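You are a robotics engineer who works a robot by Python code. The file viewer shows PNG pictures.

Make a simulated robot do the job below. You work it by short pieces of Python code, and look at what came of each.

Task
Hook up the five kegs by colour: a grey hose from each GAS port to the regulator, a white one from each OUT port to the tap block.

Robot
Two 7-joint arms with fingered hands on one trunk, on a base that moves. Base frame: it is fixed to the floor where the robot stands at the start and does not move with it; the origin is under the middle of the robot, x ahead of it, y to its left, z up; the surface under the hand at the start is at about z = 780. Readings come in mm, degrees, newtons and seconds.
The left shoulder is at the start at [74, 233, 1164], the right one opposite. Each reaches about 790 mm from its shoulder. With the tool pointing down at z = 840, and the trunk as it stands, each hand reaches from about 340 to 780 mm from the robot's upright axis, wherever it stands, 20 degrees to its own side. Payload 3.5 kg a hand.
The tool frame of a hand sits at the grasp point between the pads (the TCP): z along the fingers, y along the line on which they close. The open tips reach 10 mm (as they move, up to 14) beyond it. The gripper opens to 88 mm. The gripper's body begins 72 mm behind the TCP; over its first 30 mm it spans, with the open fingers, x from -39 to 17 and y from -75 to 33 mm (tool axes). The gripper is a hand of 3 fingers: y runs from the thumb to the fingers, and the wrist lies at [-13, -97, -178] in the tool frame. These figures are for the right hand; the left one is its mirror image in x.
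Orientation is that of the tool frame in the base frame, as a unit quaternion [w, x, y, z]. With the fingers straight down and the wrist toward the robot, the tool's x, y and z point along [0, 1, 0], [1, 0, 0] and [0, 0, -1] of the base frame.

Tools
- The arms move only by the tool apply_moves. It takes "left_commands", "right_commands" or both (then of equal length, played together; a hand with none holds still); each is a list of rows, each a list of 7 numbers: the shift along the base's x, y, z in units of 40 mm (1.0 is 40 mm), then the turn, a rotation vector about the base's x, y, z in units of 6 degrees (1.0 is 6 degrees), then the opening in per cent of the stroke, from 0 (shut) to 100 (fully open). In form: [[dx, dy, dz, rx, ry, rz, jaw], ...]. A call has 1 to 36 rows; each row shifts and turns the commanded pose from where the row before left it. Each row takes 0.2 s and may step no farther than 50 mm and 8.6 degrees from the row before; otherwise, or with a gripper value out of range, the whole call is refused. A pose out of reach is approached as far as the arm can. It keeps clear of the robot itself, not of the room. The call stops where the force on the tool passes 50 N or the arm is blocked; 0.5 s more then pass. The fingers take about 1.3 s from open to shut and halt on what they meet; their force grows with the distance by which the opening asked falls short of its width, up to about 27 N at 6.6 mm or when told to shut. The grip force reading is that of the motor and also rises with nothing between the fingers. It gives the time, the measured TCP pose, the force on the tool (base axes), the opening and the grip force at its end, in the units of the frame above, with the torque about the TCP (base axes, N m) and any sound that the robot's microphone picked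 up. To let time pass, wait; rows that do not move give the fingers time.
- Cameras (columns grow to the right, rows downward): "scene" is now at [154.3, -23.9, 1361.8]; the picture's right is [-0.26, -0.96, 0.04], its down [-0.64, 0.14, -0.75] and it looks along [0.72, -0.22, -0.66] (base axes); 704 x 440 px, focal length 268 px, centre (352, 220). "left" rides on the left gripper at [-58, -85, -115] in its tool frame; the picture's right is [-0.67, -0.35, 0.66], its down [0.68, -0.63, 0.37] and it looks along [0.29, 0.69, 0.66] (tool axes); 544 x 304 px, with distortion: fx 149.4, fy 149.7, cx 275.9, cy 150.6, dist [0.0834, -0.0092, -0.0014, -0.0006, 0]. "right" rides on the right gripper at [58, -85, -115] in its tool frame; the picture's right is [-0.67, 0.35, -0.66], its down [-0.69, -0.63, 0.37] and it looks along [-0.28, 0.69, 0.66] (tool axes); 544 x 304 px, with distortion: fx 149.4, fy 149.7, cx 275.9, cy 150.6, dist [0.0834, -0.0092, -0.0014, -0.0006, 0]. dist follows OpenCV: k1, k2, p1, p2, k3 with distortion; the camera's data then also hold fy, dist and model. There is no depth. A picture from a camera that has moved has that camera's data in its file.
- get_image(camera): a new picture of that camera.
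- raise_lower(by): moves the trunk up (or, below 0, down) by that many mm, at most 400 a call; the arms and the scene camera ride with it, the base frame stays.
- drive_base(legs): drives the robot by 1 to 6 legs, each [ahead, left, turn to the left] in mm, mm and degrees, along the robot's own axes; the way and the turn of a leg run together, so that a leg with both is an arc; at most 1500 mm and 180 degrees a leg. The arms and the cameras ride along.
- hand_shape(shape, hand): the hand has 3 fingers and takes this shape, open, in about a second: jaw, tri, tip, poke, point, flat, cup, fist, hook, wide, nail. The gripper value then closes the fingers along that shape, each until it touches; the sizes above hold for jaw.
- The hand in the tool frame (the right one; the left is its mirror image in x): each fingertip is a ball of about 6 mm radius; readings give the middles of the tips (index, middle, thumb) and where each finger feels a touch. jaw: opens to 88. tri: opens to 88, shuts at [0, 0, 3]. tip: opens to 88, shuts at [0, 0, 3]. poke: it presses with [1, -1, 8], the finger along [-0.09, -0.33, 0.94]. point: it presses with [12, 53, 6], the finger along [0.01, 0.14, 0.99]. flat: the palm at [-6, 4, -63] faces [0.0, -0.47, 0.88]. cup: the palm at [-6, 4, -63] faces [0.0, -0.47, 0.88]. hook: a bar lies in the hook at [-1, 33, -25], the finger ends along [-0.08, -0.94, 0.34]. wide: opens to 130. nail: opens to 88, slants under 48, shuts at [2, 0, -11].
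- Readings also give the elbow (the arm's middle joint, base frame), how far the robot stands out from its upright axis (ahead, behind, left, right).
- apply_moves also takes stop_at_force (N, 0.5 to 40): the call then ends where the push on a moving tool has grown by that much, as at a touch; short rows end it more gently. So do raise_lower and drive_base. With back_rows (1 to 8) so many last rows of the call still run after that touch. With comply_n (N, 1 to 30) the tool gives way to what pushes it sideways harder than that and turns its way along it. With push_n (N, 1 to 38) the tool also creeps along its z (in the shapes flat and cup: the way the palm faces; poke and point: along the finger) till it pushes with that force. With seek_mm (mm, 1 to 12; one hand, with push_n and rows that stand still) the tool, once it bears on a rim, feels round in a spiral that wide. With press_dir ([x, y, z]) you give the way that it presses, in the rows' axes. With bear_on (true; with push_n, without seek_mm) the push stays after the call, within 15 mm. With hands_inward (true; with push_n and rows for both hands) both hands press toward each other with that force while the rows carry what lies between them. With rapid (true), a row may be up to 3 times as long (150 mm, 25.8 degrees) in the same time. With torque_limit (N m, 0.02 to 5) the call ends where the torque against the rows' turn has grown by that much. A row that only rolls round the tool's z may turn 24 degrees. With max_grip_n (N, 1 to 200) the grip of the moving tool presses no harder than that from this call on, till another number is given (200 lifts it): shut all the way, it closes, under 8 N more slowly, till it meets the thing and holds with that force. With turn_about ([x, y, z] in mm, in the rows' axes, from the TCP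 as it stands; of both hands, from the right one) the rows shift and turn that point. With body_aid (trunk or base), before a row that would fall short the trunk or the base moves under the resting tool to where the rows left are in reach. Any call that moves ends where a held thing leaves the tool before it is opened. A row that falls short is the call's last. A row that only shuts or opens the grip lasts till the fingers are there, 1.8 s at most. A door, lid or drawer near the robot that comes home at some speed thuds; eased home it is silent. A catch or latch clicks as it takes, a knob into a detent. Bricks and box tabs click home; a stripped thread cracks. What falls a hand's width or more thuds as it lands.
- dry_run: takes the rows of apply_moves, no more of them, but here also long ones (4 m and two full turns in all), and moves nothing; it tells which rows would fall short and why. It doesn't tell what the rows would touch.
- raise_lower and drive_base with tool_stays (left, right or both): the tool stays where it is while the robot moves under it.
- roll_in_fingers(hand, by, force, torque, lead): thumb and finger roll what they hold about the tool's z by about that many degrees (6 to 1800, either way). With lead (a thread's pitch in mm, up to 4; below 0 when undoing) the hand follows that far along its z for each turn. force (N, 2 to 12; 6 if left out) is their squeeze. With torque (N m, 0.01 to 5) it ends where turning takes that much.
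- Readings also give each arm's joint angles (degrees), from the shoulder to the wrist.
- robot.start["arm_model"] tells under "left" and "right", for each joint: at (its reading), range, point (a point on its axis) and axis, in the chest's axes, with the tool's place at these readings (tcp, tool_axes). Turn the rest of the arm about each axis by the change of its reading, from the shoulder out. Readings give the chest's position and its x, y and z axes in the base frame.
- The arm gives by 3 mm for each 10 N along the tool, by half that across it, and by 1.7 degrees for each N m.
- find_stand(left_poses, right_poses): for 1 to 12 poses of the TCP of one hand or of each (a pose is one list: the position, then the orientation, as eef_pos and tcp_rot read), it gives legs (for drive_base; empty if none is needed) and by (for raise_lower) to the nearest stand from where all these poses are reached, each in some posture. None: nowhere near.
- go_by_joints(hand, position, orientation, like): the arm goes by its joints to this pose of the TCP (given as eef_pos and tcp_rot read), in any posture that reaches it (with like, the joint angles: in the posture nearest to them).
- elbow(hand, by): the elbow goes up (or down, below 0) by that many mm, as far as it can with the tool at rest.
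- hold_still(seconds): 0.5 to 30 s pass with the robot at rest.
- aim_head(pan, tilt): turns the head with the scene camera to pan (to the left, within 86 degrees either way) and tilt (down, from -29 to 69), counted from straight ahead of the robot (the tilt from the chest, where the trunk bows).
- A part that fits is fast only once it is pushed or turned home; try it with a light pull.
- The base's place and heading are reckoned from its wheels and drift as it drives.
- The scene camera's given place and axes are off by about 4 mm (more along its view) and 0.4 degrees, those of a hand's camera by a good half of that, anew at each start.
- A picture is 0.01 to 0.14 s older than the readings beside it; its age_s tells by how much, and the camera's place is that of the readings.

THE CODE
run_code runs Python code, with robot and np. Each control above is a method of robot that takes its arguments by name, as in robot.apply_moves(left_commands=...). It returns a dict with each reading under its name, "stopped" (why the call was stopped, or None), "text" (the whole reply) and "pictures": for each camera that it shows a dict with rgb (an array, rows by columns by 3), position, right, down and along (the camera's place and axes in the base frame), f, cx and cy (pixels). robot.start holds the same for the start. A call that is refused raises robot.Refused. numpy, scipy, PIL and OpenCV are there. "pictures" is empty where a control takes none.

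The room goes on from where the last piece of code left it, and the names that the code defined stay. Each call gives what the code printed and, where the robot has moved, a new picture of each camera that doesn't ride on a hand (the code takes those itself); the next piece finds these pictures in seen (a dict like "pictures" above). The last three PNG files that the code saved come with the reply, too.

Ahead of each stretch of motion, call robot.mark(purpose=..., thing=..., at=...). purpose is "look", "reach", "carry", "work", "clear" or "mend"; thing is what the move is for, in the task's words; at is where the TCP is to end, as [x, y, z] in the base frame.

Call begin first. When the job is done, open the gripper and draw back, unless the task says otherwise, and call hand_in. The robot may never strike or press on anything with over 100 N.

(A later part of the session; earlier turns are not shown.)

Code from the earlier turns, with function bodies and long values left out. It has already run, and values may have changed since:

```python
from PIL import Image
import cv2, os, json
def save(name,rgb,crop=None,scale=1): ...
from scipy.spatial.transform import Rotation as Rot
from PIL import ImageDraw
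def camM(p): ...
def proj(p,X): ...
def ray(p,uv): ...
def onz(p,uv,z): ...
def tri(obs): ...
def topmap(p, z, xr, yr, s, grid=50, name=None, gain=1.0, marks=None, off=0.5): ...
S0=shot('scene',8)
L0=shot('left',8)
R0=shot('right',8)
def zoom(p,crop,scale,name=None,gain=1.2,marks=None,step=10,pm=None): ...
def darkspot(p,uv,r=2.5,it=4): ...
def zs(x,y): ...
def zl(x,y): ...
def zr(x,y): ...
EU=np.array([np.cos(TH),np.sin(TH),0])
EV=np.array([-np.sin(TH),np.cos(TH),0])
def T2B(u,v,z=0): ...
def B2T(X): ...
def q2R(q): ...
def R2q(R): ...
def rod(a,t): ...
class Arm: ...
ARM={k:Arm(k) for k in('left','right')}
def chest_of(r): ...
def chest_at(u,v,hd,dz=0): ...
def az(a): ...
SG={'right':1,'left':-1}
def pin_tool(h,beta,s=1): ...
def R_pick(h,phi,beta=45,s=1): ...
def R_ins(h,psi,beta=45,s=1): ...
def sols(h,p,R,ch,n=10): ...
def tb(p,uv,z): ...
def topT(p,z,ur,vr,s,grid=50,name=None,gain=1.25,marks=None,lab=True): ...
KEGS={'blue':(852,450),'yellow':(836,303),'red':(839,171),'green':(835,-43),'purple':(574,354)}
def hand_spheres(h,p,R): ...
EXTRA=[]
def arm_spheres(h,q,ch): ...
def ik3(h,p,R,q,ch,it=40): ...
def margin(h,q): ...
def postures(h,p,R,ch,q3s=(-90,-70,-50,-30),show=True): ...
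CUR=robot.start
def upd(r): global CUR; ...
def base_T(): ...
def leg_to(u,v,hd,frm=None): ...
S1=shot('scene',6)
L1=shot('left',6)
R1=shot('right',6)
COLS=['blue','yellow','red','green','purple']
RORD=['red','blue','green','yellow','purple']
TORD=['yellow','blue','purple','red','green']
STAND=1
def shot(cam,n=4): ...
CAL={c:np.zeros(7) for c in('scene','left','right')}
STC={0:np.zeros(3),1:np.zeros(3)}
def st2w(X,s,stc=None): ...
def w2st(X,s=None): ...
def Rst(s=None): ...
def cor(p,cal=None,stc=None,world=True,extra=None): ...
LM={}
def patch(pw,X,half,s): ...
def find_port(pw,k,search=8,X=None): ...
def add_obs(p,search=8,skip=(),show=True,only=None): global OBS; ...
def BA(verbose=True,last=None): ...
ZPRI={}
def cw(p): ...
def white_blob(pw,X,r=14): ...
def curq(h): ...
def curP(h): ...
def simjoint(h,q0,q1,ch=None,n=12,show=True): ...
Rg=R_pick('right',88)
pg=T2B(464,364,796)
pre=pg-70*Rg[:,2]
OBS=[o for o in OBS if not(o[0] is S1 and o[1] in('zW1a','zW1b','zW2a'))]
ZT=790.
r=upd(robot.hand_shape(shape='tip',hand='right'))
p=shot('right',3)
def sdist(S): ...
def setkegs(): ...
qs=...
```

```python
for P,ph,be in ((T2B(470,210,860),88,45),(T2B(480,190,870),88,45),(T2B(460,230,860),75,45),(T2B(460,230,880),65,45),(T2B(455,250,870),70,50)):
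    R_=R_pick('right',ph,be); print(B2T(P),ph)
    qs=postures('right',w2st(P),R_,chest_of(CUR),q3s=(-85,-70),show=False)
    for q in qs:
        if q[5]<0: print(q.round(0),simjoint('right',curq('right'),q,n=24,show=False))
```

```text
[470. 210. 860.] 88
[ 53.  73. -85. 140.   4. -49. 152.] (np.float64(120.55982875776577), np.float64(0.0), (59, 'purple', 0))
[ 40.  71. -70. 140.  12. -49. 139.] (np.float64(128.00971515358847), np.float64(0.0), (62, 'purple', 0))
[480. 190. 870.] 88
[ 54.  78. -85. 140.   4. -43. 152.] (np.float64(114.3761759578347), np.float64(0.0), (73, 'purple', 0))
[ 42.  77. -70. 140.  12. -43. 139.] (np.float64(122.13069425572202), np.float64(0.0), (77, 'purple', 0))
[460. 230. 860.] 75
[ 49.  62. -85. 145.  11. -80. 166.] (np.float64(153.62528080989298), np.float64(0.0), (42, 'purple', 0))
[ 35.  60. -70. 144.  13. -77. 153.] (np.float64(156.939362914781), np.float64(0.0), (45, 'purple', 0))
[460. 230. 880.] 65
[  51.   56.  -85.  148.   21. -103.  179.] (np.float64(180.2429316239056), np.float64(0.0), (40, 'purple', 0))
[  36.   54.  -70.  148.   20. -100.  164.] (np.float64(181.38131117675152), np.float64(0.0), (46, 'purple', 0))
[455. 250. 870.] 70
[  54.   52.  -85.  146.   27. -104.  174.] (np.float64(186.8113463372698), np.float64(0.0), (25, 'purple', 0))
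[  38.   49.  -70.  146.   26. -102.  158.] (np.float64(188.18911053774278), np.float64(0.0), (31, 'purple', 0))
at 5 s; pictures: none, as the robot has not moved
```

```python
from scipy.interpolate import PchipInterpolator
from scipy.spatial.transform import Slerp
from scipy.ndimage import gaussian_filter1d
JAW={'left':100.,'right':100.}
def plan(h,wps,vmax=42,wmax=7.5,smooth=0.07,start=None,nmin=2):
    p0,R0_=start or curP(h); P=np.array([p0]+[w[0] for w in wps],float); Rs=Rot.from_matrix([R0_]+[w[1] for w in wps])
    seg=np.maximum(np.maximum(np.linalg.norm(np.diff(P,axis=0),axis=1)/vmax,np.degrees((Rs[1:]*Rs[:-1].inv()).magnitude())/wmax),1e-3)
    s=np.r_[0,np.cumsum(seg)]; N=400; t=np.linspace(0,s[-1],N)
    PP=np.stack([np.interp(t,s,P[:,i]) for i in range(3)],1); Q=Slerp(s,Rs)(t).as_quat()
    for i in range(1,N):
        if Q[i]@Q[i-1]<0: Q[i]=-Q[i]
    if len(wps)>1 and smooth:
        sg=min(smooth*N,0.8*N/s[-1]); m=int(4*sg)+1
        def sm(A):
            B=np.vstack([2*A[0]-A[m:0:-1],A,2*A[-1]-A[-2:-m-2:-1]]); return gaussian_filter1d(B,sg,axis=0)[m:-m]
        PP=sm(PP); Q=sm(Q); Q/=np.linalg.norm(Q,axis=1)[:,None]
    RR=Rot.from_quat(Q)
    d=np.maximum(np.linalg.norm(np.diff(PP,axis=0),axis=1)/vmax,np.degrees((RR[1:]*RR[:-1].inv()).magnitude())/wmax); c=np.r_[0,np.cumsum(d+1e-9)]
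    n=nmin
    while True:
        w=np.minimum(1,np.minimum(np.arange(n)+.7,np.arange(n)[::-1]+.55)/2.0)
        if w.sum()>=c[-1]: break
        n+=1
    tt=np.interp(np.r_[0,np.cumsum(w)]/w.sum()*c[-1],c,np.arange(N))
    Po=np.stack([np.interp(tt,np.arange(N),PP[:,i]) for i in range(3)],1); Ro=Slerp(np.arange(N),RR)(np.clip(tt,0,N-1))
    return Po,Ro
def rows_of(Po,Ro,j0,j1=None,jspan=(0,1)):
    n=len(Po)-1; j1=j0 if j1 is None else j1
    dp=np.diff(Po,axis=0)/40; dr=np.degrees((Ro[1:]*Ro[:-1].inv()).as_rotvec())/6
    f=np.clip(((np.arange(n)+1)/n-jspan[0])/(jspan[1]-jspan[0]),0,1)
    return np.c_[dp,dr,j0+(j1-j0)*f].tolist()
def simrows(h,Po,Ro,q=None,ch=None,show=False):
    q=curq(h) if q is None else q; ch=ch or chest_of(CUR); C,CR=ch; out=[]
    for p,R in zip(Po,Ro.as_matrix()):
        q,e=ARM[h].ik(CR.T@(p-C),CR.T@R,q,margin=2); S,Ps=arm_spheres(h,q,ch); d=sdist(S); out.append((q,e,d))
        if show: print(B2T(p).round(0),q.round(0),round(e,2),d)
    return dict(qend=q.round(0),err=round(max(o[1] for o in out),3),marg=round(min(margin(h,o[0]) for o in out)),clear=min(o[2] for o in out))
def brief(r,h):
    s='t %.1f stop=%s | T %s F %s w %.1f gf %.1f q %s'%(r['t'],r['stopped'],B2T(st2w(r[h+'_eef_pos'],STAND)).round(1),B2T(r[h+'_force']).round(1),r[h+'_grip_width'],r[h+'_grip_force'],np.round(r[h+'_joint angles']).astype(int))
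    std=('t:','left_','right_','trunk travel','robot x','stands out','chest ','head pan')
    ex=[l for l in r['text'].split('\n') if not l.startswith(std) or 'touch' in l or 'mean' in l]
    print(s+(' || '+' ; '.join(ex) if ex else ''))
def go(h,wps,jaw=None,jspan=(0,1),check=True,dry=False,**kw):
    pk={k:kw.pop(k) for k in('vmax','wmax','smooth','nmin') if k in kw}
    Po,Ro=plan(h,wps,**pk); rows=rows_of(Po,Ro,JAW[h],jaw,jspan)
    if check or dry:
        t=robot.dry_run(**{h+'_commands':rows[:36]})['text'].split('\n')
        ok=t[0].startswith('every row')
        if dry or not ok: print(len(rows),'rows',simrows(h,Po,Ro),' '.join(x for x in t if 'fingertips at' not in x))
        if dry: return ok
        if not ok: raise RuntimeError('not in reach')
    k=int(np.ceil(len(rows)/36)); m=int(np.ceil(len(rows)/k))
    for i in range(k):
        r=upd(robot.apply_moves(**{h+'_commands':rows[i*m:(i+1)*m]},**kw))
        if r['stopped']: break
    if jaw is not None: JAW[h]=jaw
    brief(r,h); return r
def W(u,v,z): return w2st(T2B(u,v,z))
def RW(R): return Rst().T@R
Rg=RW(R_pick('right',88))
robot.mark(purpose='reach',thing='grey hose plug',at=W(465,366,796).tolist())
r=upd(robot.go_by_joints(hand='right',position=W(468,215,858).tolist(),orientation=R2q(Rg),like=[44,70,-75,139,9,-50,143])); brief(r,'right')
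R2=shot('right',4)
go('right',[(W(465,335,835),Rg)],jaw=34)
print(CUR['right_fingertips'])
R3=shot('right',4)
save('a.png',R2['rgb'],None,2); save('b.png',R3['rgb'],None,2)
```

```text
t 9.4 stop=None | T [469.  213.9 855.5] F [ 1.1 -0.6 -0.5] w 85.6 gf 0.0 q [ 38  70 -70 140  12 -50 139]
t 11.7 stop=None | T [464.4 335.9 835.2] F [ 0.4 -0.2 -0.2] w 26.8 gf 0.1 q [ 42  42 -74 131  16 -73 141] || right joints allow a turn about the tool's z of: [60.0, -310.0]
[[-0.4, 19.9, 2.6], [-7.9, -2.7, -38.9], [-0.2, -21.1, 3.2]]
at 12 s; pictures: scene, a.png, b.png
```

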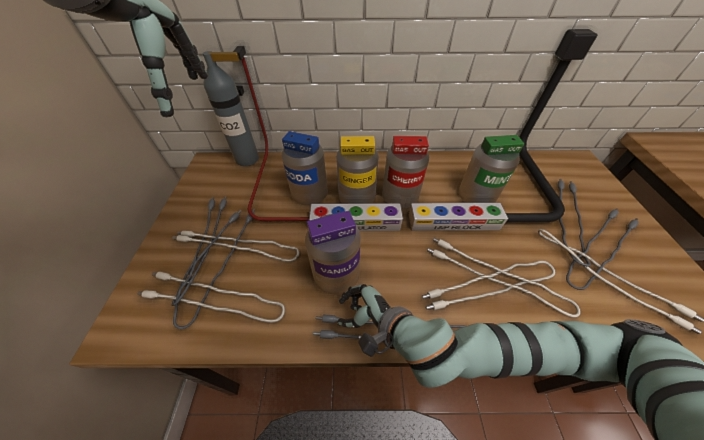

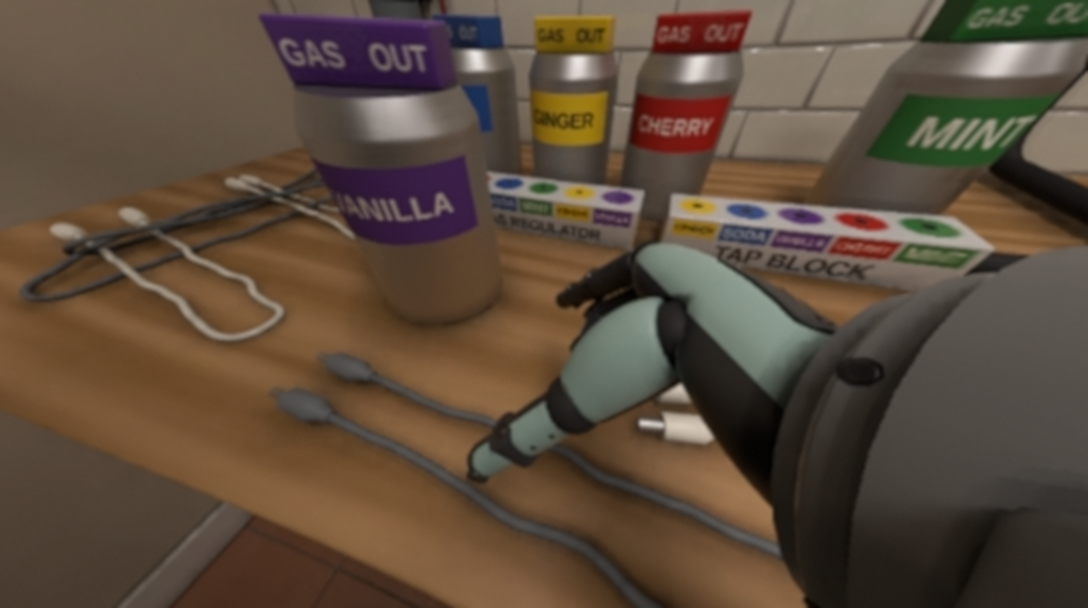

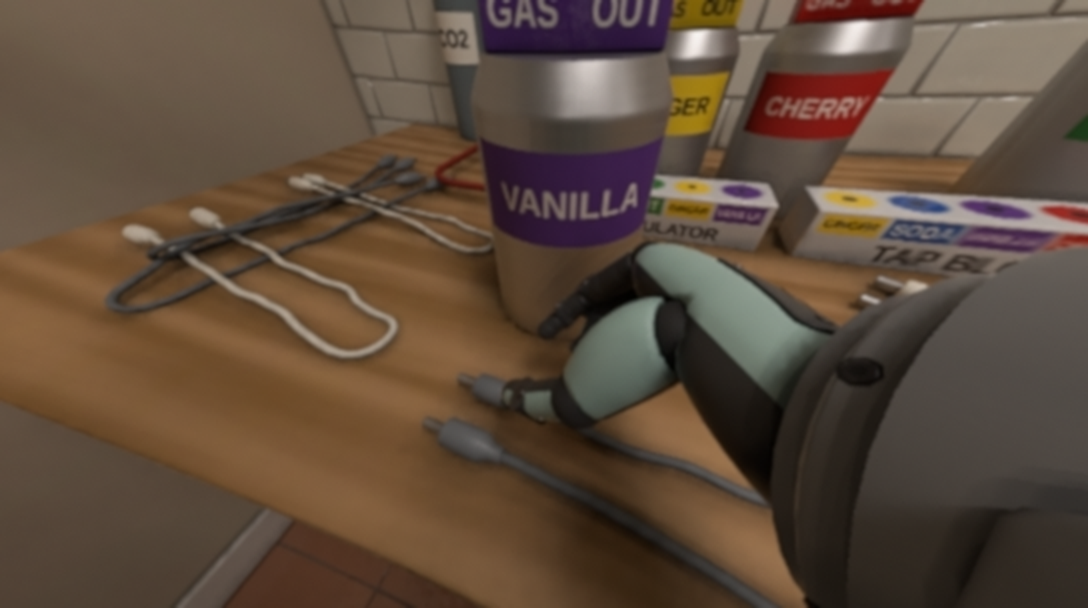

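```python
def tile(ims,name,cols=2):
    W_=max(i.width for i in ims); H_=max(i.height for i in ims); n=int(np.ceil(len(ims)/cols)); im=Image.new('RGB',(cols*W_,n*H_))
    for i,a in enumerate(ims): im.paste(a,((i%cols)*W_,(i//cols)*H_))
    im.save(name)
for p in(R2,R3): add_obs(p,6)
BA()
tile([zoom(R2,(130,165,200,220),10,gain=1.7),zoom(R3,(205,180,275,235),10,gain=1.7),zoom(S1,(305,305,355,344),14,gain=1.7),zoom(R2,(305,185,375,240),10,gain=1.3)],'a.png')
tile([topT(cw(p),794,(415,485),(330,410),8,grid=10,gain=1.7) for p in(R2,R3,S1,L0)],'b.png')
```

```text
right 1 {'Rblue': (-1.4, 1.2, 16.3), 'Rgreen': (-1.1, 0.9, 16.5), 'Ryellow': (-1.9, 1.0, 16.3), 'Rpurple': (-2.2, 0.9, 16.8), 'Tyellow': (-2.4, 2.0, 16.6), 'Tblue': (-3.4, 1.9, 16.7), 'Tpurple': (-3.3, 2.0, 16.7), 'Tred': (-3.6, 2.8, 16.8), 'Tgreen': (-3.5, 3.5, 17.1)}
right 1 {'Ryellow': (-6.3, 1.3, 16.5), 'Rpurple': (-6.6, 1.8, 16.6), 'Tyellow': (-6.7, 3.3, 16.7), 'Tblue': (-7.1, 3.7, 16.8), 'Tpurple': (-7.2, 5.2, 16.7)}
rms [('s0', 27, 0.29), ('l0', 20, 0.06), ('r0', 20, 0.08), ('s1', 22, 0.06), ('l1', 15, 0.06), ('r1', 24, 0.14), ('r1', 9, 0.1), ('r1', 5, 0.14)]
scene [-0.01 -0.24  0.17 -2.2  -4.76 -7.49 -0.06]
left [ 0.05  0.09  0.09 -0.51  0.49  2.67  0.01]
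right [ 0.04  0.06 -0.39 -0.24  1.37 -1.05  0.08]
{1: array([5.36, 5.57, 0.19])}
ex [[-0.08 -0.06 -0.09 -0.26  0.4  -0.02]
 [-0.06  0.07 -0.01  0.2   0.15  0.06]
 [ 0.05  0.   -0.04 -0.05 -0.24 -0.01]]
z keg/block/plug 974.9 830.5 793.3
at 12 s; pictures: a.png, b.png
```

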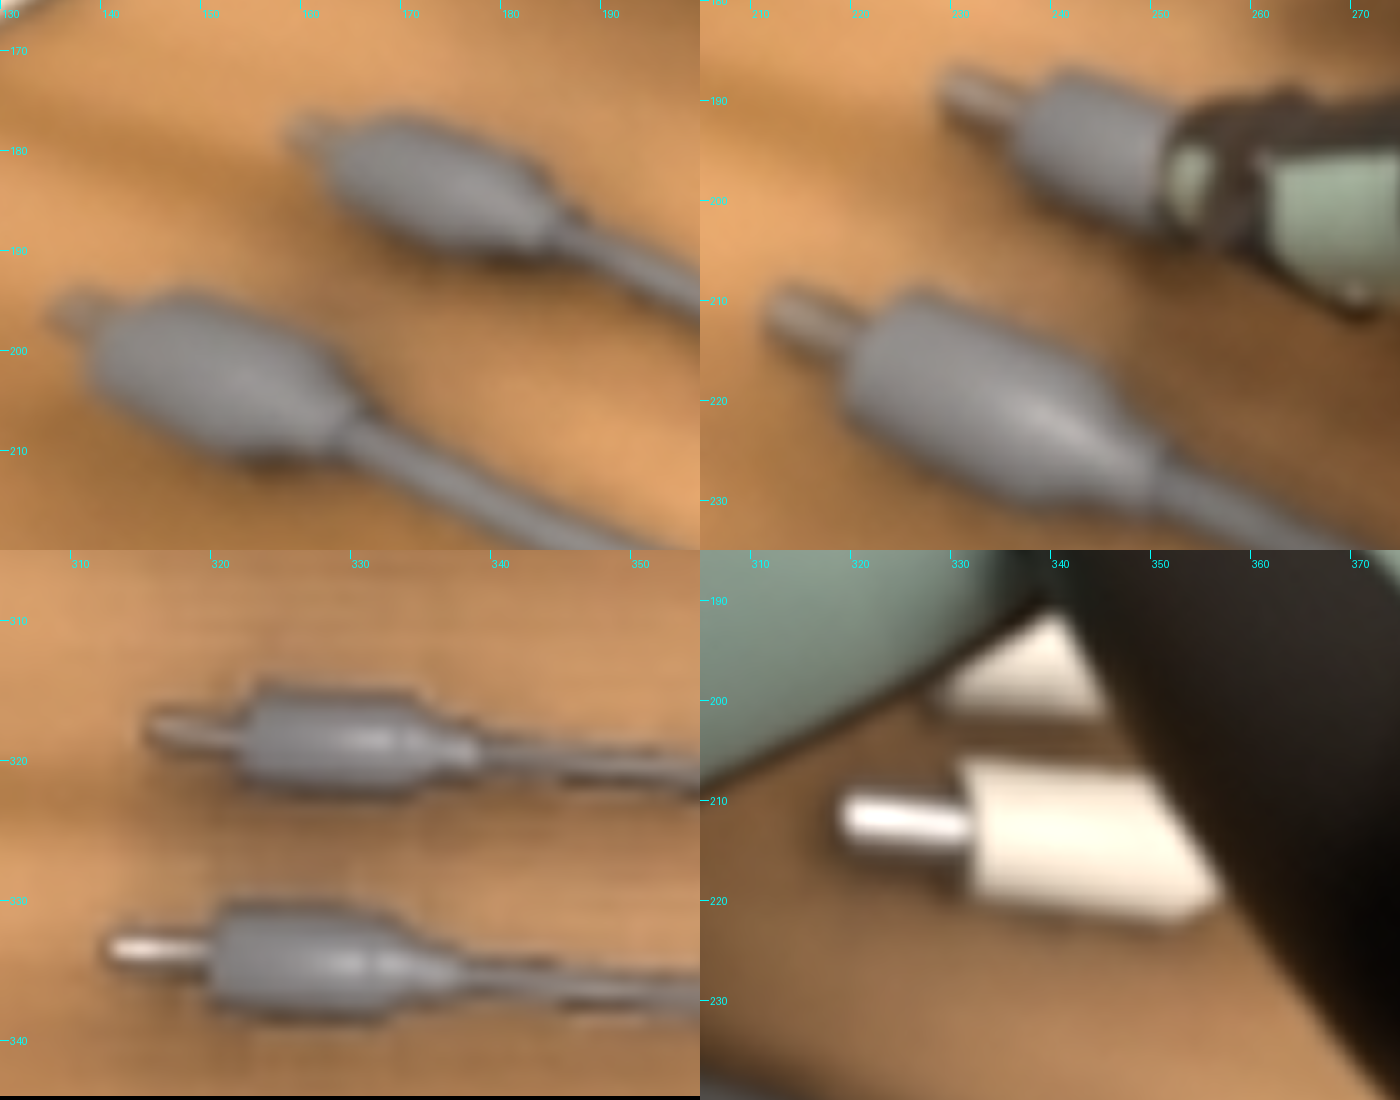

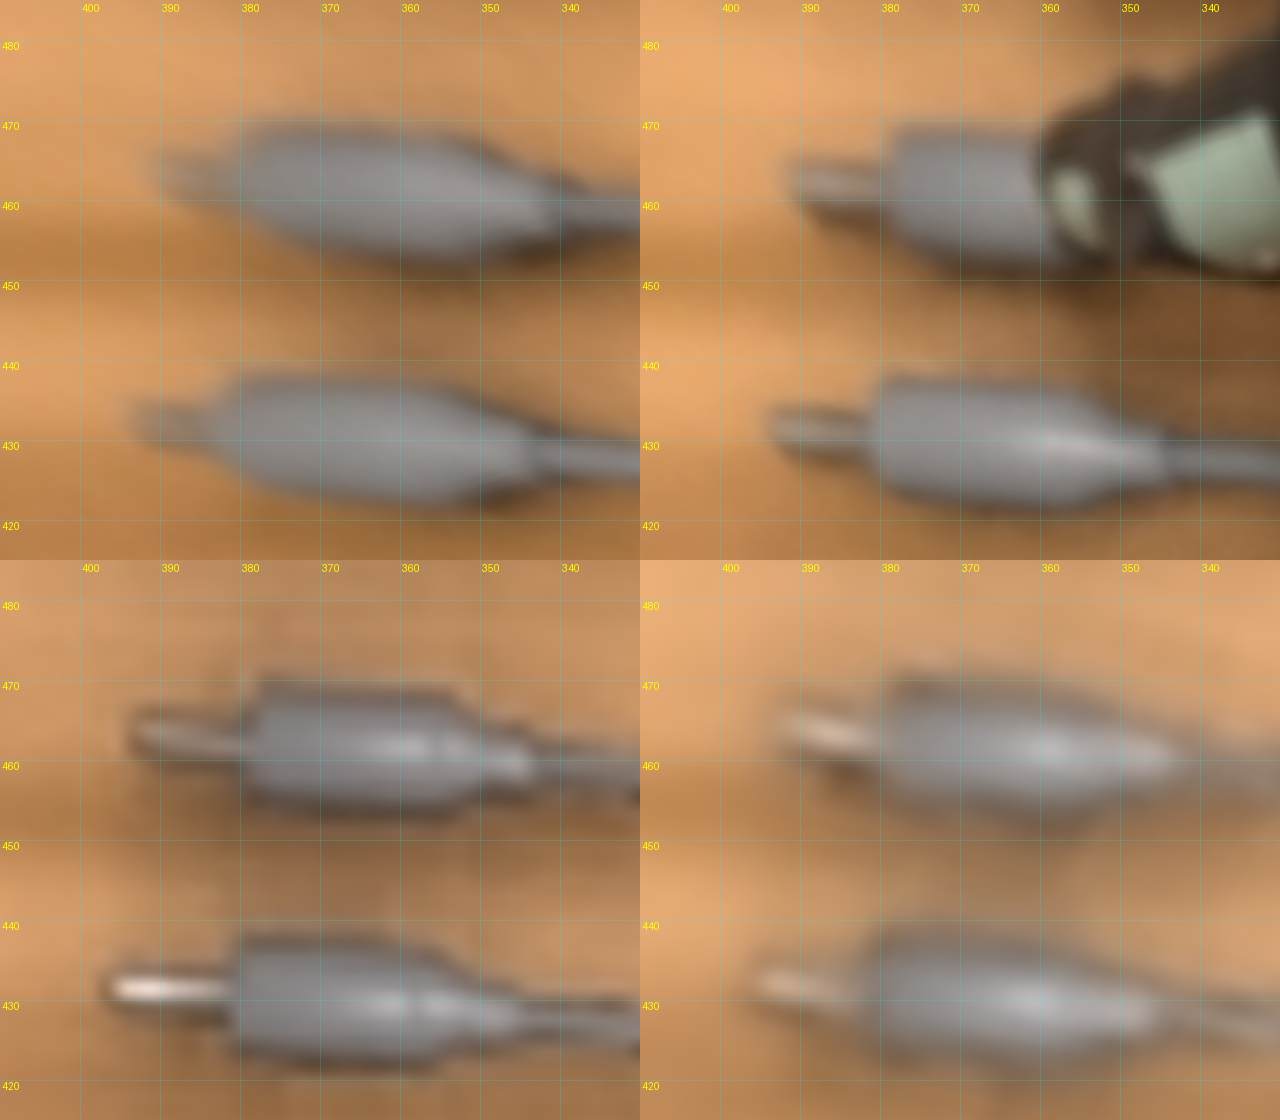

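```python
PIN=np.array([0,-0.6,3.])
Rg=RW(R_pick('right',85.2)); X=W(461.3,366.5,793.5)
def pinchW(h): 
    p,R=curP(h); ft=np.array(CUR[h+'_fingertips']); return B2T(st2w(p+R@((ft[0]+ft[2])/2),STAND))
robot.mark(purpose='reach',thing='grey hose plug',at=(X-Rg@PIN).tolist())
go('right',[(X-Rg@PIN+np.array([0,0,18])-8*az(85),Rg),(X-Rg@PIN+np.array([0,0,7]),Rg)],jaw=32,vmax=25)
print(pinchW('right'))
R4=shot('right',4)
r=go('right',[(X-Rg@PIN+np.array([0,0,-2.5]),Rg)],vmax=1.5,stop_at_force=2.5)
print(pinchW('right')); print(r['text'])
R5=shot('right',4); S5=shot('scene',4)
tile([zoom(R4,(220,140,320,215),7,gain=1.7),zoom(R5,(220,140,320,215),7,gain=1.7),zoom(S5,(295,285,375,345),8.7,gain=1.7)],'a.png')
```

```text
t 12.9 stop=None | T [462.  365.4 805.4] F [-0.4 -0.5  0.6] w 27.0 gf 0.0 q [ 39  33 -76 124  10 -75 143] || right joints allow a turn about the tool's z of: [60.0, -60.0]
[461.59 367.3  803.14]
t 15.3 stop=None | T [460.6 363.4 792.1] F [-0.7  0.6 -0.3] w 27.9 gf 0.1 q [ 38  33 -76 122   8 -72 143] || right joints allow a turn about the tool's z of: [60.0, -60.0]
[460.43 364.95 790.08]
t: 15.3
left_eef_pos: [740.2, 275.8, 1206.8]
left_tcp_rot: [-0.001, 0.821, 0.571, -0.001]
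left_force: [0.6, -0.5, -0.4]
left_ft_torque: [-0.03, -0.02, 0.02]
left_grip_width: 87.9
left_grip_force: 0.0
left_shape: jaw
left_fingertips: [[-4.9, 49.1, 2.2], [8.6, 49.6, 3.1], [0.3, -50.7, 0.4]]
left_joint angles: [102.8, 75.6, -52.7, 109.6, 123.5, -115.6, 96.2]
left_elbow: [605.7, 578.2, 1263.7]
right_eef_pos: [552.2, 175.3, 792.1]
right_tcp_rot: [-0.204, 0.78, 0.496, 0.323]
right_force: [-0.5, 0.8, -0.3]
right_ft_torque: [0.04, -0.01, -0.02]
right_grip_width: 27.9
right_grip_force: 0.1
right_shape: tip
right_fingertips: [[-0.4, 19.9, 2.6], [-7.9, -2.7, -38.9], [-0.3, -20.6, 2.4]]
right_joint angles: [38.4, 33.4, -76.5, 121.9, 7.9, -72.4, 142.9]
right_elbow: [291.9, -169.7, 919.7]
right joints allow a turn about the tool's z of: [60.0, -60.0]
trunk travel left (down, up): [-225.0, 230.0]
robot x, y, heading: [211.3, 248.2, -20.4]
stands out: [553.0, 234.0, 519.0, 418.0]
chest position: [223.0, 242.7, 1148.7]
chest axes: [[0.9282, -0.3439, -0.142], [0.3474, 0.9377, -0.0005], [0.1333, -0.0488, 0.9899]]
head pan, tilt: [0.0, 42.1]
at 15 s; pictures: scene, a.png
```

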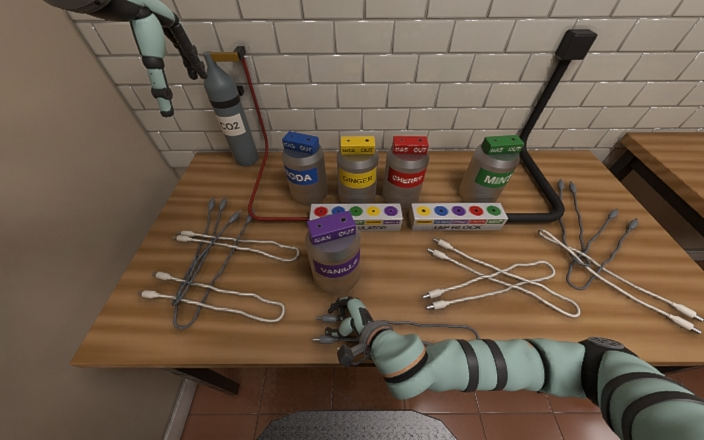

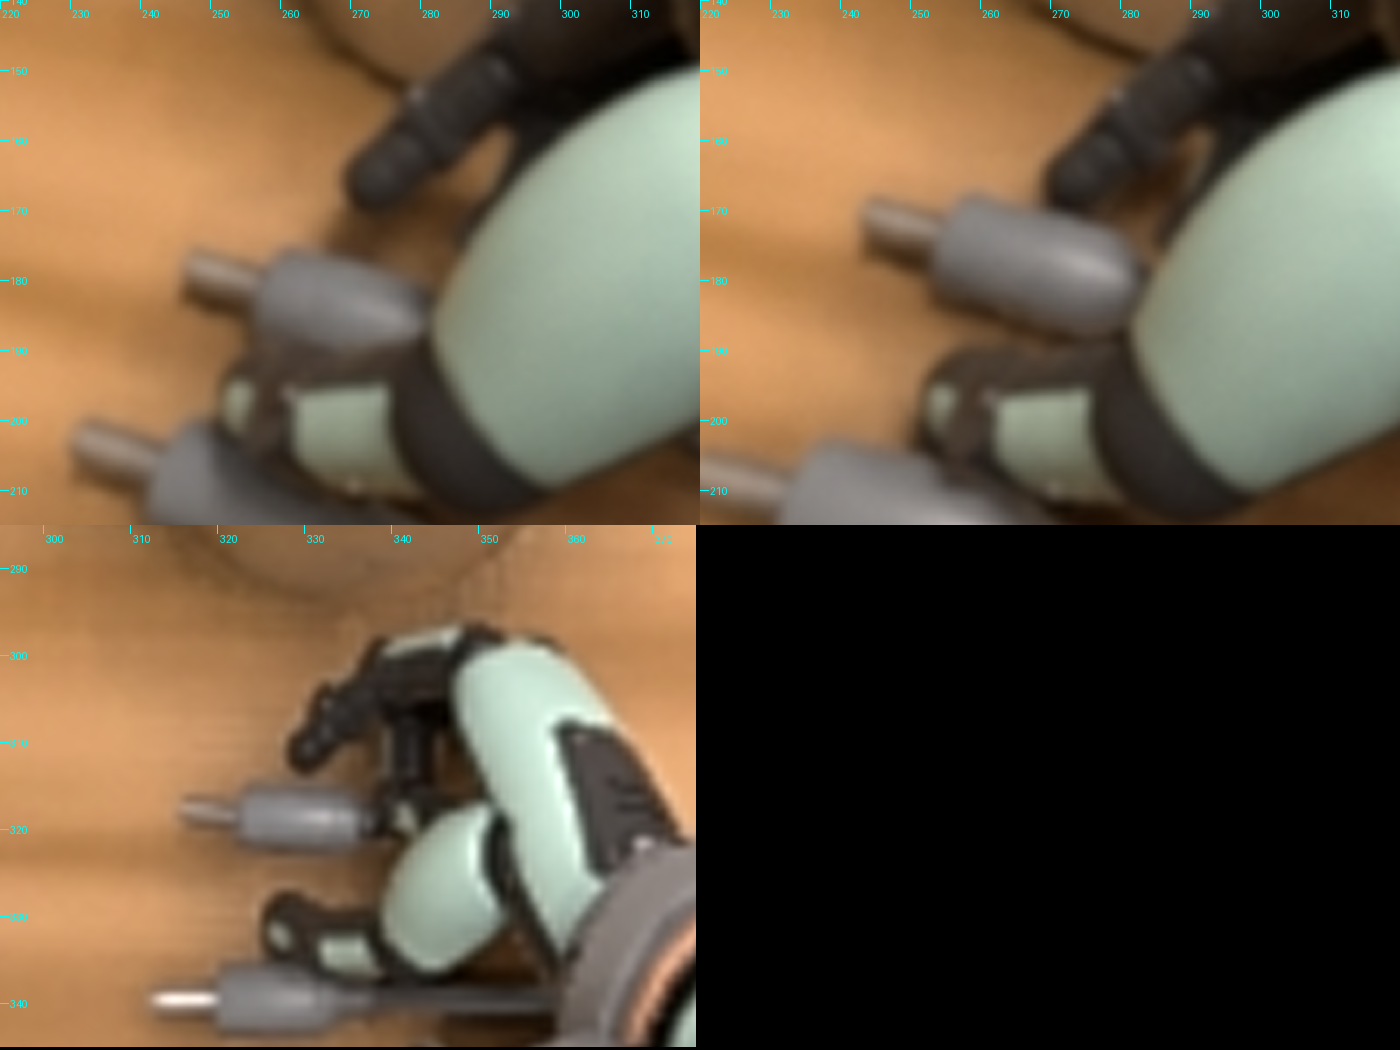

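```python
from scipy.ndimage import map_coordinates
DIM={'g':dict(rb=7.,rp=2.3,lp=15.),'w':dict(rb=7.,rp=3.3,lp=15.)}
def unit(v): v=np.asarray(v,float); return v/np.linalg.norm(v)
def sil(pc,c,d,kind,sel=None):
    D=DIM[kind]; o=np.asarray(pc['position']); e=unit(np.cross(d,c-o)); g=np.cross(e,d); P=[];N=[];tag=[]
    st=[(s,D['rb'],'b') for s in np.arange(-10,11.1,2.5)]+[(s,D['rp'],'p') for s in np.arange(17,12+D['lp']-1,1.5)]+[(s,4.,'k') for s in(-19,-21.5)]
    for s,r,t in st:
        for sg in(1,-1): P.append(c+s*d+sg*r*e); N.append(c+(s+1)*d+sg*r*e); tag.append((t,s,sg))
    a=proj(pc,[c,c+d,c+g]); gs=np.sign((a[1]-a[0])@(a[2]-a[0]))
    for s,r,t,ths in((12,D['rb'],'f',(-55,-45,45,55)),(12+D['lp'],D['rp'],'t',(-25,-8,8,25))):
        for th in np.radians(ths):
            P.append(c+s*d+r*(np.sin(th)*e+gs*np.cos(th)*g)); N.append(c+s*d+r*(np.sin(th+.05)*e+gs*np.cos(th+.05)*g)); tag.append((t,s,0))
    P=np.array(P); uv=proj(pc,P); t=proj(pc,N)-uv; t/=np.linalg.norm(t,axis=1)[:,None]+1e-12; n=np.c_[-t[:,1],t[:,0]]
    ref=np.array([uv[i]-proj(pc,c+(tg[1]-(3 if tg[0] in'ft' else 0))*d)[0] for i,tg in enumerate(tag)])
    n*=np.sign((n*ref).sum(1))[:,None]
    return P,uv,n,tag
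def finger_caps(cur,h):
    p=np.array(cur[h+'_eef_pos']); R=q2R(cur[h+'_tcp_rot']); ft=np.array(cur[h+'_fingertips']); m=np.array([SG[h],1,1]); out=[]
    for tip,chain in((ft[2],[(0,0,0,7),(0,-6,-12,8),(0,-11,-28,10),(0,-16,-42,14),(0,-22,-60,17)]),(ft[0],[(0,0,0,6),(1,8,-12,7),(2,18,-28,8),(3,24,-50,10)])):
        ch_=np.array(chain,float)
        for i in range(len(ch_)-1):
            for t in(0,.5): a=ch_[i]+(ch_[i+1]-ch_[i])*t; out.append(np.r_[p+R@(tip+a[:3]*m),a[3]])
    out.append(np.r_[p+R@ft[1],8])
    S=hand_spheres(h,p,R)[4:9]
    return np.vstack([out,S])
def occluded(pc,P,S):
    o=np.asarray(pc['position']); res=np.zeros(len(P),bool)
    if S is None: return res
    for i,X in enumerate(P):
        w=X-o; L=np.linalg.norm(w); w/=L; t=(S[:,:3]-o)@w; dd=np.linalg.norm(S[:,:3]-o-t[:,None]*w,axis=1)
        res[i]=((dd<S[:,3]+1.0)&(t<L+4)&(t>S[:,3]+15)).any()
    return res
def edges(pc,uv,n,rng):
    img=np.asarray(pc['rgb'],float); ts=np.arange(-rng-1,rng+1.01,.25); X=uv[:,None,:]+ts[None,:,None]*n[:,None,:]-.5
    pr=np.stack([map_coordinates(img[...,k],[X[...,1],X[...,0]],order=3,mode='nearest') for k in range(3)],-1)
    pr=np.stack([.7*pr.mean(-1),1.5*(pr[...,0]-pr[...,2]),1.5*(pr[...,1]-(pr[...,0]+pr[...,2])/2)],-1)
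    G=np.linalg.norm(pr[:,4:]-pr[:,:-4],axis=2); tt=ts[2:-2]; off=[];w=[]
    for g in G:
        pk=[i for i in range(1,len(g)-1) if g[i]>=g[i-1] and g[i]>g[i+1]]
        if not pk: off.append(0); w.append(0); continue
        i=max(pk,key=lambda i:g[i]*np.exp(-.5*(tt[i]/rng)**2)); den=g[i-1]-2*g[i]+g[i+1]
        off.append(tt[i]+.25*.5*(g[i-1]-g[i+1])/den); w.append(min(1,g[i]/15)*(g[i]>4))
    return np.array(off),np.array(w)
def crop_pc(pc,c,m=45):
    uv=proj(pc,c)[0]; x0=int(max(0,uv[0]-m)); y0=int(max(0,uv[1]-m)); q=dict(pc); q['rgb']=pc['rgb'][y0:y0+2*m,x0:x0+2*m]; q['cx']=pc['cx']-x0; q['cy']=pc['cy']-y0; return q
def fit_plug(pcs,c,d,kind,prior=None,occ=None,rngs=(3,2,1.5,1.2,1.0),show=True):
    c=np.array(c,float); d=unit(d); pcs=[crop_pc(p,c) for p in pcs]; occ=occ or [None]*len(pcs); c0,d0=c.copy(),d.copy()
    for rng in rngs:
        a=unit(np.cross(d,[.3,.5,.8])); b=np.cross(d,a); rows=[];rhs=[]; info=[]
        def par(x): return c+x[:3],unit(d+np.radians(x[3])*a+np.radians(x[4])*b)
        for pc,S in zip(pcs,occ):
            P,uv,n,tag=sil(pc,c,d,kind); sc=np.linalg.norm(proj(pc,c+unit(np.cross(d,c-pc['position'])))[0]-proj(pc,c)[0])
            off,w=edges(pc,uv,n,max(1.,rng*min(1,sc*1.3))); w=w*~occluded(pc,P,S)
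            w=w*np.array([{'b':1,'p':.8 if sc>.6 else .3,'k':.5 if sc>.6 else .3,'f':1,'t':.8}[t[0]] for t in tag])/(1+(off/(.6*rng))**2)**.5
            J=np.zeros((len(uv),5))
            for j in range(5):
                x=np.zeros(5); x[j]=.01; J[:,j]=((sil(pc,*par(x),kind)[1]-uv)*n).sum(1)/.01
            rows.append(J*w[:,None]/.7); rhs.append(off*w/.7); info.append((int((w>.1).sum()),round(float(np.sqrt((w*off**2).sum()/max(w.sum(),1e-6))),2)))
        def pri(x):
            cc,dd=par(x); return np.r_[(cc-c0)/15,np.degrees(dd-d0)/25,prior(cc,dd) if prior else []]
        r0=pri(np.zeros(5)); Jp=np.stack([(pri(np.eye(5)[j]*.01)-r0)/.01 for j in range(5)],1)
        A=np.vstack(rows+[Jp]); x=np.linalg.lstsq(A,np.concatenate(rhs+[-r0]),rcond=None)[0]; c,d=par(x)
    if show: print('fit',info,'sd',np.sqrt(np.diag(np.linalg.inv(A.T@A))).round(1))
    return c,d
def overlay(pc,c,d,kind,half=32,size=448,gain=1.6,marks=None,centre=None):
    sc=np.linalg.norm(proj(pc,c+unit(np.cross(d,c-pc['position'])))[0]-proj(pc,c)[0]); hp=half*sc
    uv0=proj(pc,c+6*d if centre is None else centre)[0]; crop=(uv0[0]-hp,uv0[1]-hp,uv0[0]+hp,uv0[1]+hp); s=size/(2*hp)
    im=zoom(pc,crop,s,gain=gain,marks=marks,step=10); dr=ImageDraw.Draw(im)
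    for u,v in sil(pc,c,d,kind)[1]:
        u=(u-crop[0])*s; v=(v-crop[1])*s; dr.ellipse([u-1.3,v-1.3,u+1.3,v+1.3],fill=(255,0,0))
    return im
def cs(p): return cor(p,world=False)
def dirT(d): t=B2T(Rst()@d); return round(float(np.degrees(np.arctan2(t[1],t[0]))),1),round(float(np.degrees(np.arcsin(t[2]))),1)
def TT(X): return B2T(st2w(X,STAND)).round(1)
ps=[R4,R5,S5]
c,d=fit_plug([cs(p) for p in ps],X,Rst().T@az(85),'g',occ=[finger_caps(p['cur'],'right') for p in ps])
print(TT(c),dirT(d)); pp,RR=curP('right'); print('in tool',RR.T@(c-pp),RR.T@d)
ft=np.array(CUR['right_fingertips'])
tile([overlay(cs(p),c,d,'g',marks=[np.array(p['cur']['right_eef_pos'])+q2R(p['cur']['right_tcp_rot'])@f for f in np.array(p['cur']['right_fingertips'])]) for p in ps],'a.png',3)
```

```text
fit [(28, 0.4), (37, 0.42), (41, 0.33)] sd [0.8 0.3 1.  2.1 2.6]
[461.8 366.6 790.9] (84.4, -1.2)
in tool [1.53 0.84 3.16] [0.69 0.01 0.72]
at 15 s; pictures: a.png
```

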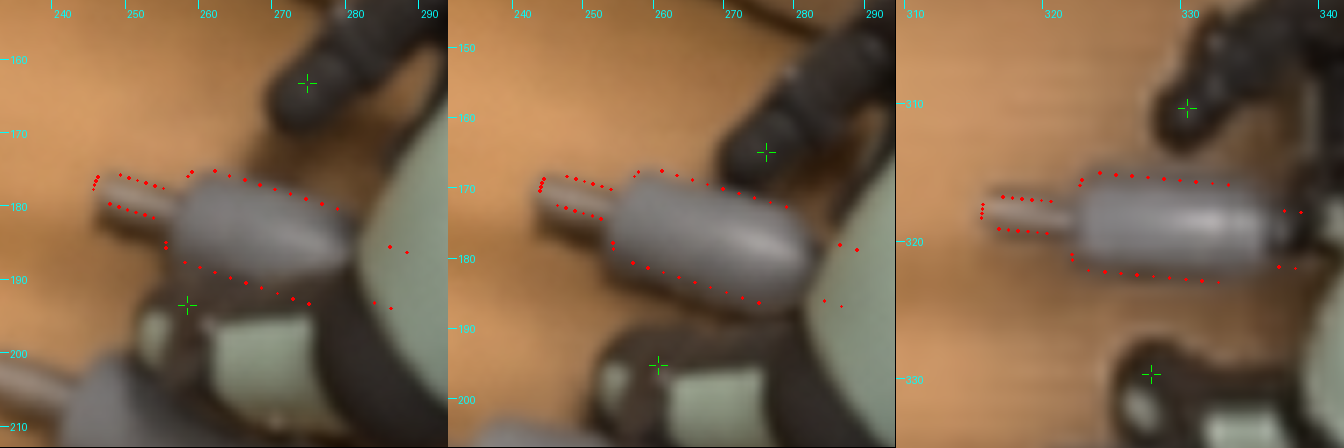

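```python
def grip(h,j,**kw):
    r=upd(robot.apply_moves(**{h+'_commands':[[0,0,0,0,0,0,j]]},**kw)); JAW[h]=j; brief(r,h); return r
r=grip('right',0); print(CUR['right_fingertips'])
R6=shot('right',4); S6=shot('scene',4); ps=[R6,S6]
c,d=fit_plug([cs(p) for p in ps],c,d,'g',occ=[finger_caps(p['cur'],'right') for p in ps])
print(TT(c),dirT(d)); pp,RR=curP('right'); print('in tool',RR.T@(c-pp),RR.T@d)
tile([overlay(cs(p),c,d,'g',marks=[np.array(p['cur']['right_eef_pos'])+q2R(p['cur']['right_tcp_rot'])@f for f in np.array(p['cur']['right_fingertips'])]) for p in ps],'a.png',3)
port=w2st(LM['Rpurple'])
for psi in(0,-15,-30):
    Ri=RW(R_ins('right',psi)); Rm=Slerp([0,1],Rot.from_matrix([RR,Ri]))([.15,.6]).as_matrix()
    wps=[(pp+np.array([0,0,30])-10*EV,RR),(W(480,270,880),Rm[0]),(W(600,215,900),Rm[1]),(port+np.array([0,0,50]),Ri)]
    go('right',wps,dry=True)
```

```text
t 16.8 stop=None | T [460.6 363.2 793.3] F [ 1.  -0.5  3. ] w 7.4 gf 26.6 q [ 38  33 -76 122   8 -72 143] || left_mean force: [-0.1, 0.09, 0.1] ; right_mean force: [0.28, -0.39, 0.81] ; right_touch: [[0.1, 6.0, 3.7], -, [0.1, -8.0, 2.1]] ; right joints allow a turn about the tool's z of: [60.0, -60.0]
[[0.5, 7.9, 2.5], [-7.6, -3.6, -44.4], [1.9, -11.1, 2.1]]
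fit [(8, 0.23), (30, 0.37)] sd [1.4 0.6 3.  5.4 8.3]
[454.  365.3 799.4] (85.1, -1.7)
in tool [ 5.39 -6.77 -3.22] [0.69 0.   0.73]
19 rows {'qend': array([  94.,   51., -109.,   91.,    3.,   -8.,   44.]), 'err': 0.0, 'marg': 5, 'clear': (9, 'table', 2)} every row is in reach
18 rows {'qend': array([  92.,   50., -104.,   96.,   23.,  -31.,   43.]), 'err': 0.0, 'marg': 5, 'clear': (9, 'table', 2)} every row is in reach
17 rows {'qend': array([ 88.,  46., -96.,  97.,  34., -54.,  50.]), 'err': 0.0, 'marg': 5, 'clear': (9, 'table', 2)} every row is in reach
at 17 s; pictures: scene, a.png
```

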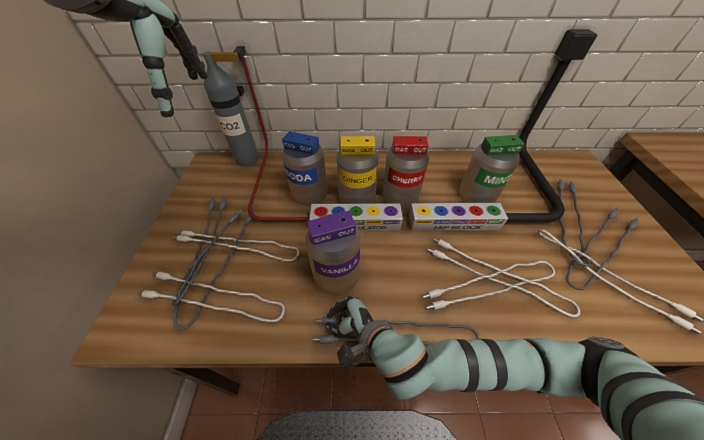

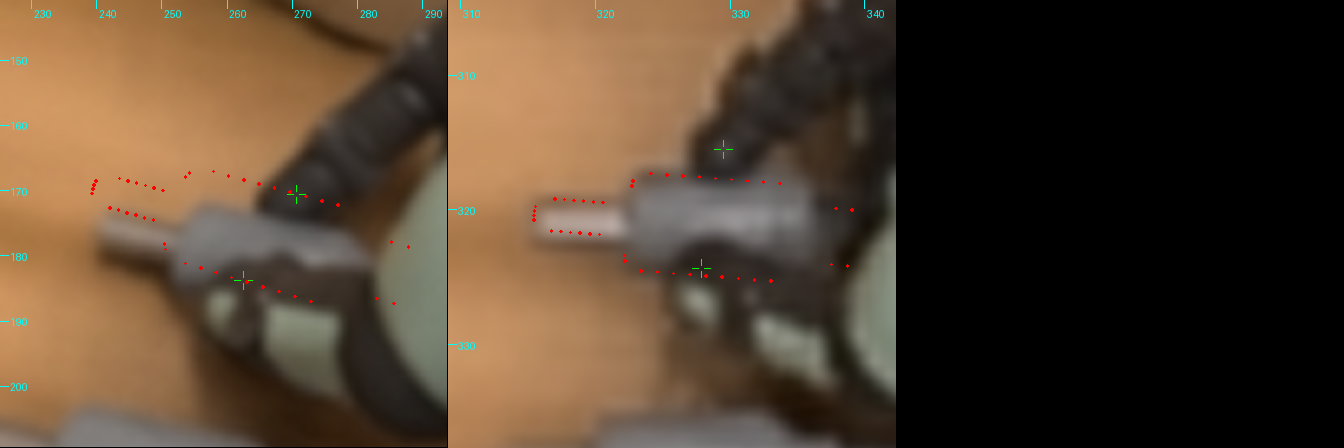

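```python
occ=[finger_caps(p['cur'],'right') for p in ps]
for du,dz in((-4,0),(-4,-2),(-6,0),(-5,2)):
    c,d=fit_plug([cs(p) for p in ps],W(461.8+du,366.6,790.9+dz),Rst().T@az(85),'g',occ=occ,rngs=(1.5,1.2,1,1))
    print(TT(c),dirT(d),'in tool',RR.T@(c-pp),RR.T@d)
print([TT(pp+RR@f) for f in np.array(CUR['right_fingertips'])])
tile([overlay(cs(p),c,d,'g',size=640,marks=[np.array(p['cur']['right_eef_pos'])+q2R(p['cur']['right_tcp_rot'])@f for f in np.array(p['cur']['right_fingertips'])]) for p in ps],'a.png',2)
```

```text
fit [(8, 0.38), (31, 0.37)] sd [1.6 0.6 3.9 5.8 8.2]
[456.6 366.1 793.4] (89.9, 11.7) in tool [ 1.83 -4.22  1.75] [ 0.83 -0.08  0.55]
fit [(23, 0.22), (27, 0.34)] sd [1.5 0.4 2.  3.5 3.8]
[459.4 367.6 785.1] (91.2, 3.9) in tool [-2.72 -1.54  8.82] [ 0.75 -0.1   0.65]
fit [(23, 0.21), (26, 0.34)] sd [1.5 0.4 2.  3.4 3.8]
[459.3 367.5 785.4] (91.0, 3.6) in tool [-2.62 -1.71  8.6 ] [ 0.75 -0.1   0.66]
fit [(8, 0.23), (30, 0.36)] sd [1.4 0.6 3.  5.4 8.3]
[454.3 365.3 799.1] (84.8, -2.1) in tool [ 5.21 -6.51 -2.94] [0.68 0.01 0.73]
[array([468.7, 364.7, 791.9]), array([454. , 326.9, 819.3]), array([449.8, 366.9, 793.2])]
at 17 s; pictures: a.png
```

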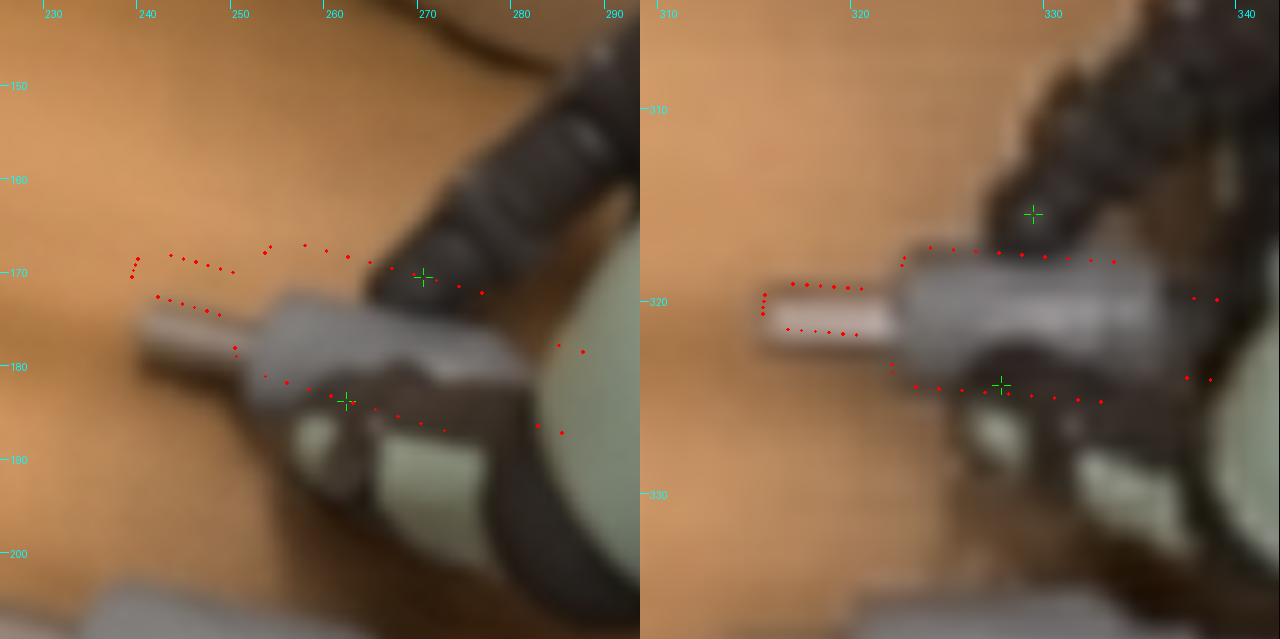

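```python
robot.mark(purpose='mend',thing='grey hose plug',at=(pp-np.array([0,0,6])).tolist())
grip('right',28)
pp,RR=curP('right')
r=go('right',[(pp+np.array([0,0,-11])+1.5*EV,RR)],vmax=1.5,stop_at_force=2.5)
print(pinchW('right'),CUR['right_fingertips'])
R7=shot('right',4); S7=shot('scene',4); ps=[R7,S7]
c,d=fit_plug([cs(p) for p in ps],W(459.4,367.6,786.5),Rst().T@az(89),'g',occ=[finger_caps(p['cur'],'right') for p in ps])
pp,RR=curP('right'); print(TT(c),dirT(d),'in tool',RR.T@(c-pp),RR.T@d)
def tipmarks(p,h): return [np.array(p['cur'][h+'_eef_pos'])+q2R(p['cur'][h+'_tcp_rot'])@f for f in np.array(p['cur'][h+'_fingertips'])]
tile([overlay(cs(p),c,d,'g',size=560,marks=tipmarks(p,'right')) for p in ps],'a.png',2)
```

```text
t 18.3 stop=None | T [462.2 363.7 792.6] F [-1.1 -0.6 -1.1] w 25.4 gf 0.0 q [ 38  33 -76 122   8 -72 143] || left_mean force: [-0.07, -0.05, 0.05] ; right_mean force: [0.04, 0.24, 1.08] ; right joints allow a turn about the tool's z of: [60.0, -60.0]
t 19.9 stop=stopped in row 5 (right hand): the force on the tool changed by as much as was asked; the commanded pose now lies on the row's line, as far along as the tool got | T [461.7 363.9 790.5] F [ 0.6 -1.3  0.8] w 24.8 gf 0.1 q [ 38  33 -76 121   7 -72 143] || right_touch: [[-3.4, 19.7, 9.9], -, [-3.9, -20.6, 9.4]] ; right joints allow a turn about the tool's z of: [70.0, -60.0] ; stopped in row 5 (right hand): the force on the tool changed by as much as was asked; the commanded pose now lies on the row's line, as far along as the tool got
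[461.46 366.07 788.38] [[-0.4, 18.2, 3.6], [-7.5, -3.3, -40.2], [0.4, -19.1, 2.4]]
fit [(30, 0.26), (41, 0.35)] sd [0.8 0.4 1.  3.2 3.1]
[459.7 368.3 786.4] (92.8, 4.7) in tool [ 0.07 -2.35  5.86] [ 0.76 -0.13  0.64]
at 20 s; pictures: scene, a.png
```

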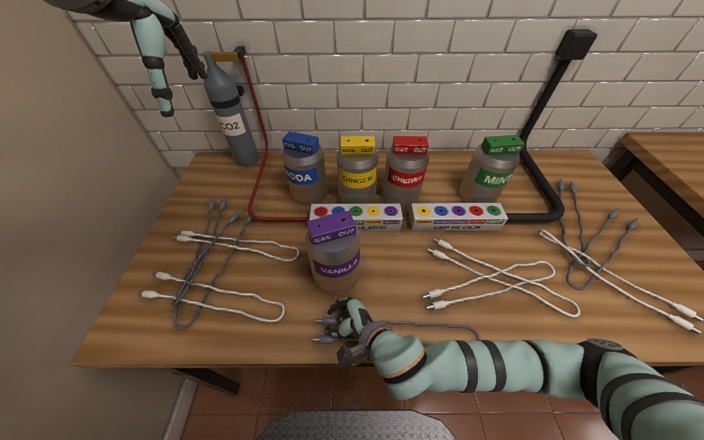

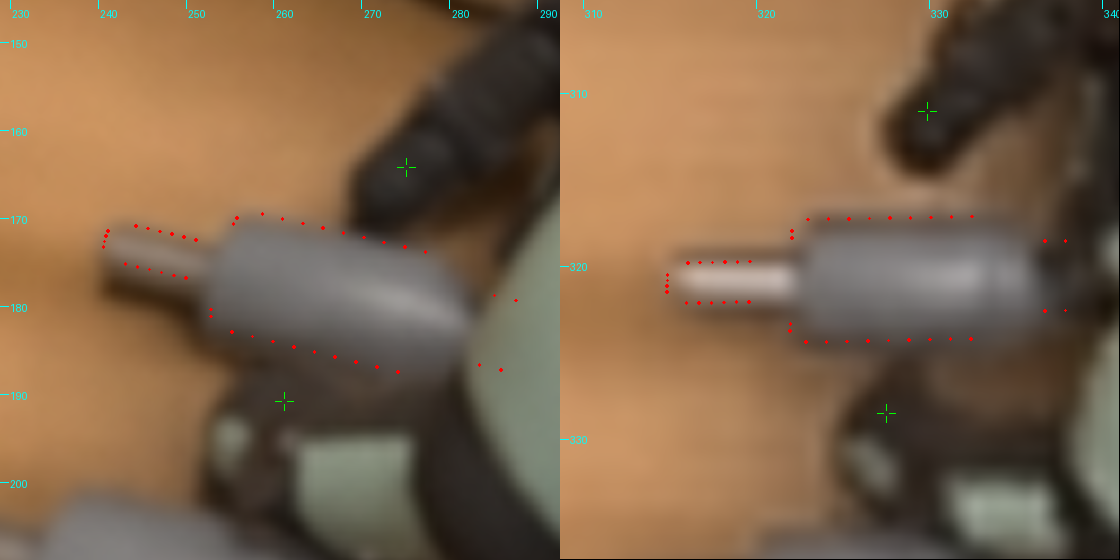

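```python
robot.mark(purpose='reach',thing='grey hose plug',at=pp.tolist())
r=grip('right',0,push_n=3,press_dir=[0,0,-1],max_grip_n=15); print(CUR['right_fingertips'],pinchW('right'))
R8=shot('right',4); S8=shot('scene',4); ps=[R8,S8]
c,d=fit_plug([cs(p) for p in ps],c,d,'g',occ=[finger_caps(p['cur'],'right') for p in ps],rngs=(2,1.5,1.2,1))
pp,RR=curP('right'); print(TT(c),dirT(d),'in tool',RR.T@(c-pp),RR.T@d)
tile([overlay(cs(p),c,d,'g',size=560,marks=tipmarks(p,'right')) for p in ps],'a.png',2)
```

```text
t 21.4 stop=None | T [461.8 364.  790.6] F [-0.7 -0.1  1.6] w 11.5 gf 14.7 q [ 38  33 -76 121   7 -72 143] || right_touch: [[1.6, 5.1, 2.2], -, [-0.3, -11.2, 3.3]] ; right joints allow a turn about the tool's z of: [70.0, -60.0]
[[0.1, 7.6, 3.8], [-6.4, -3.1, -44.0], [0.8, -14.3, 1.9]] [458.64 366.64 788.91]
fit [(29, 0.31), (28, 0.31)] sd [1.2 0.3 1.5 3.  3.2]
[457.6 367.6 787.2] (90.1, 4.7) in tool [-0.11 -4.42  4.71] [ 0.76 -0.08  0.64]
at 21 s; pictures: scene, a.png
```

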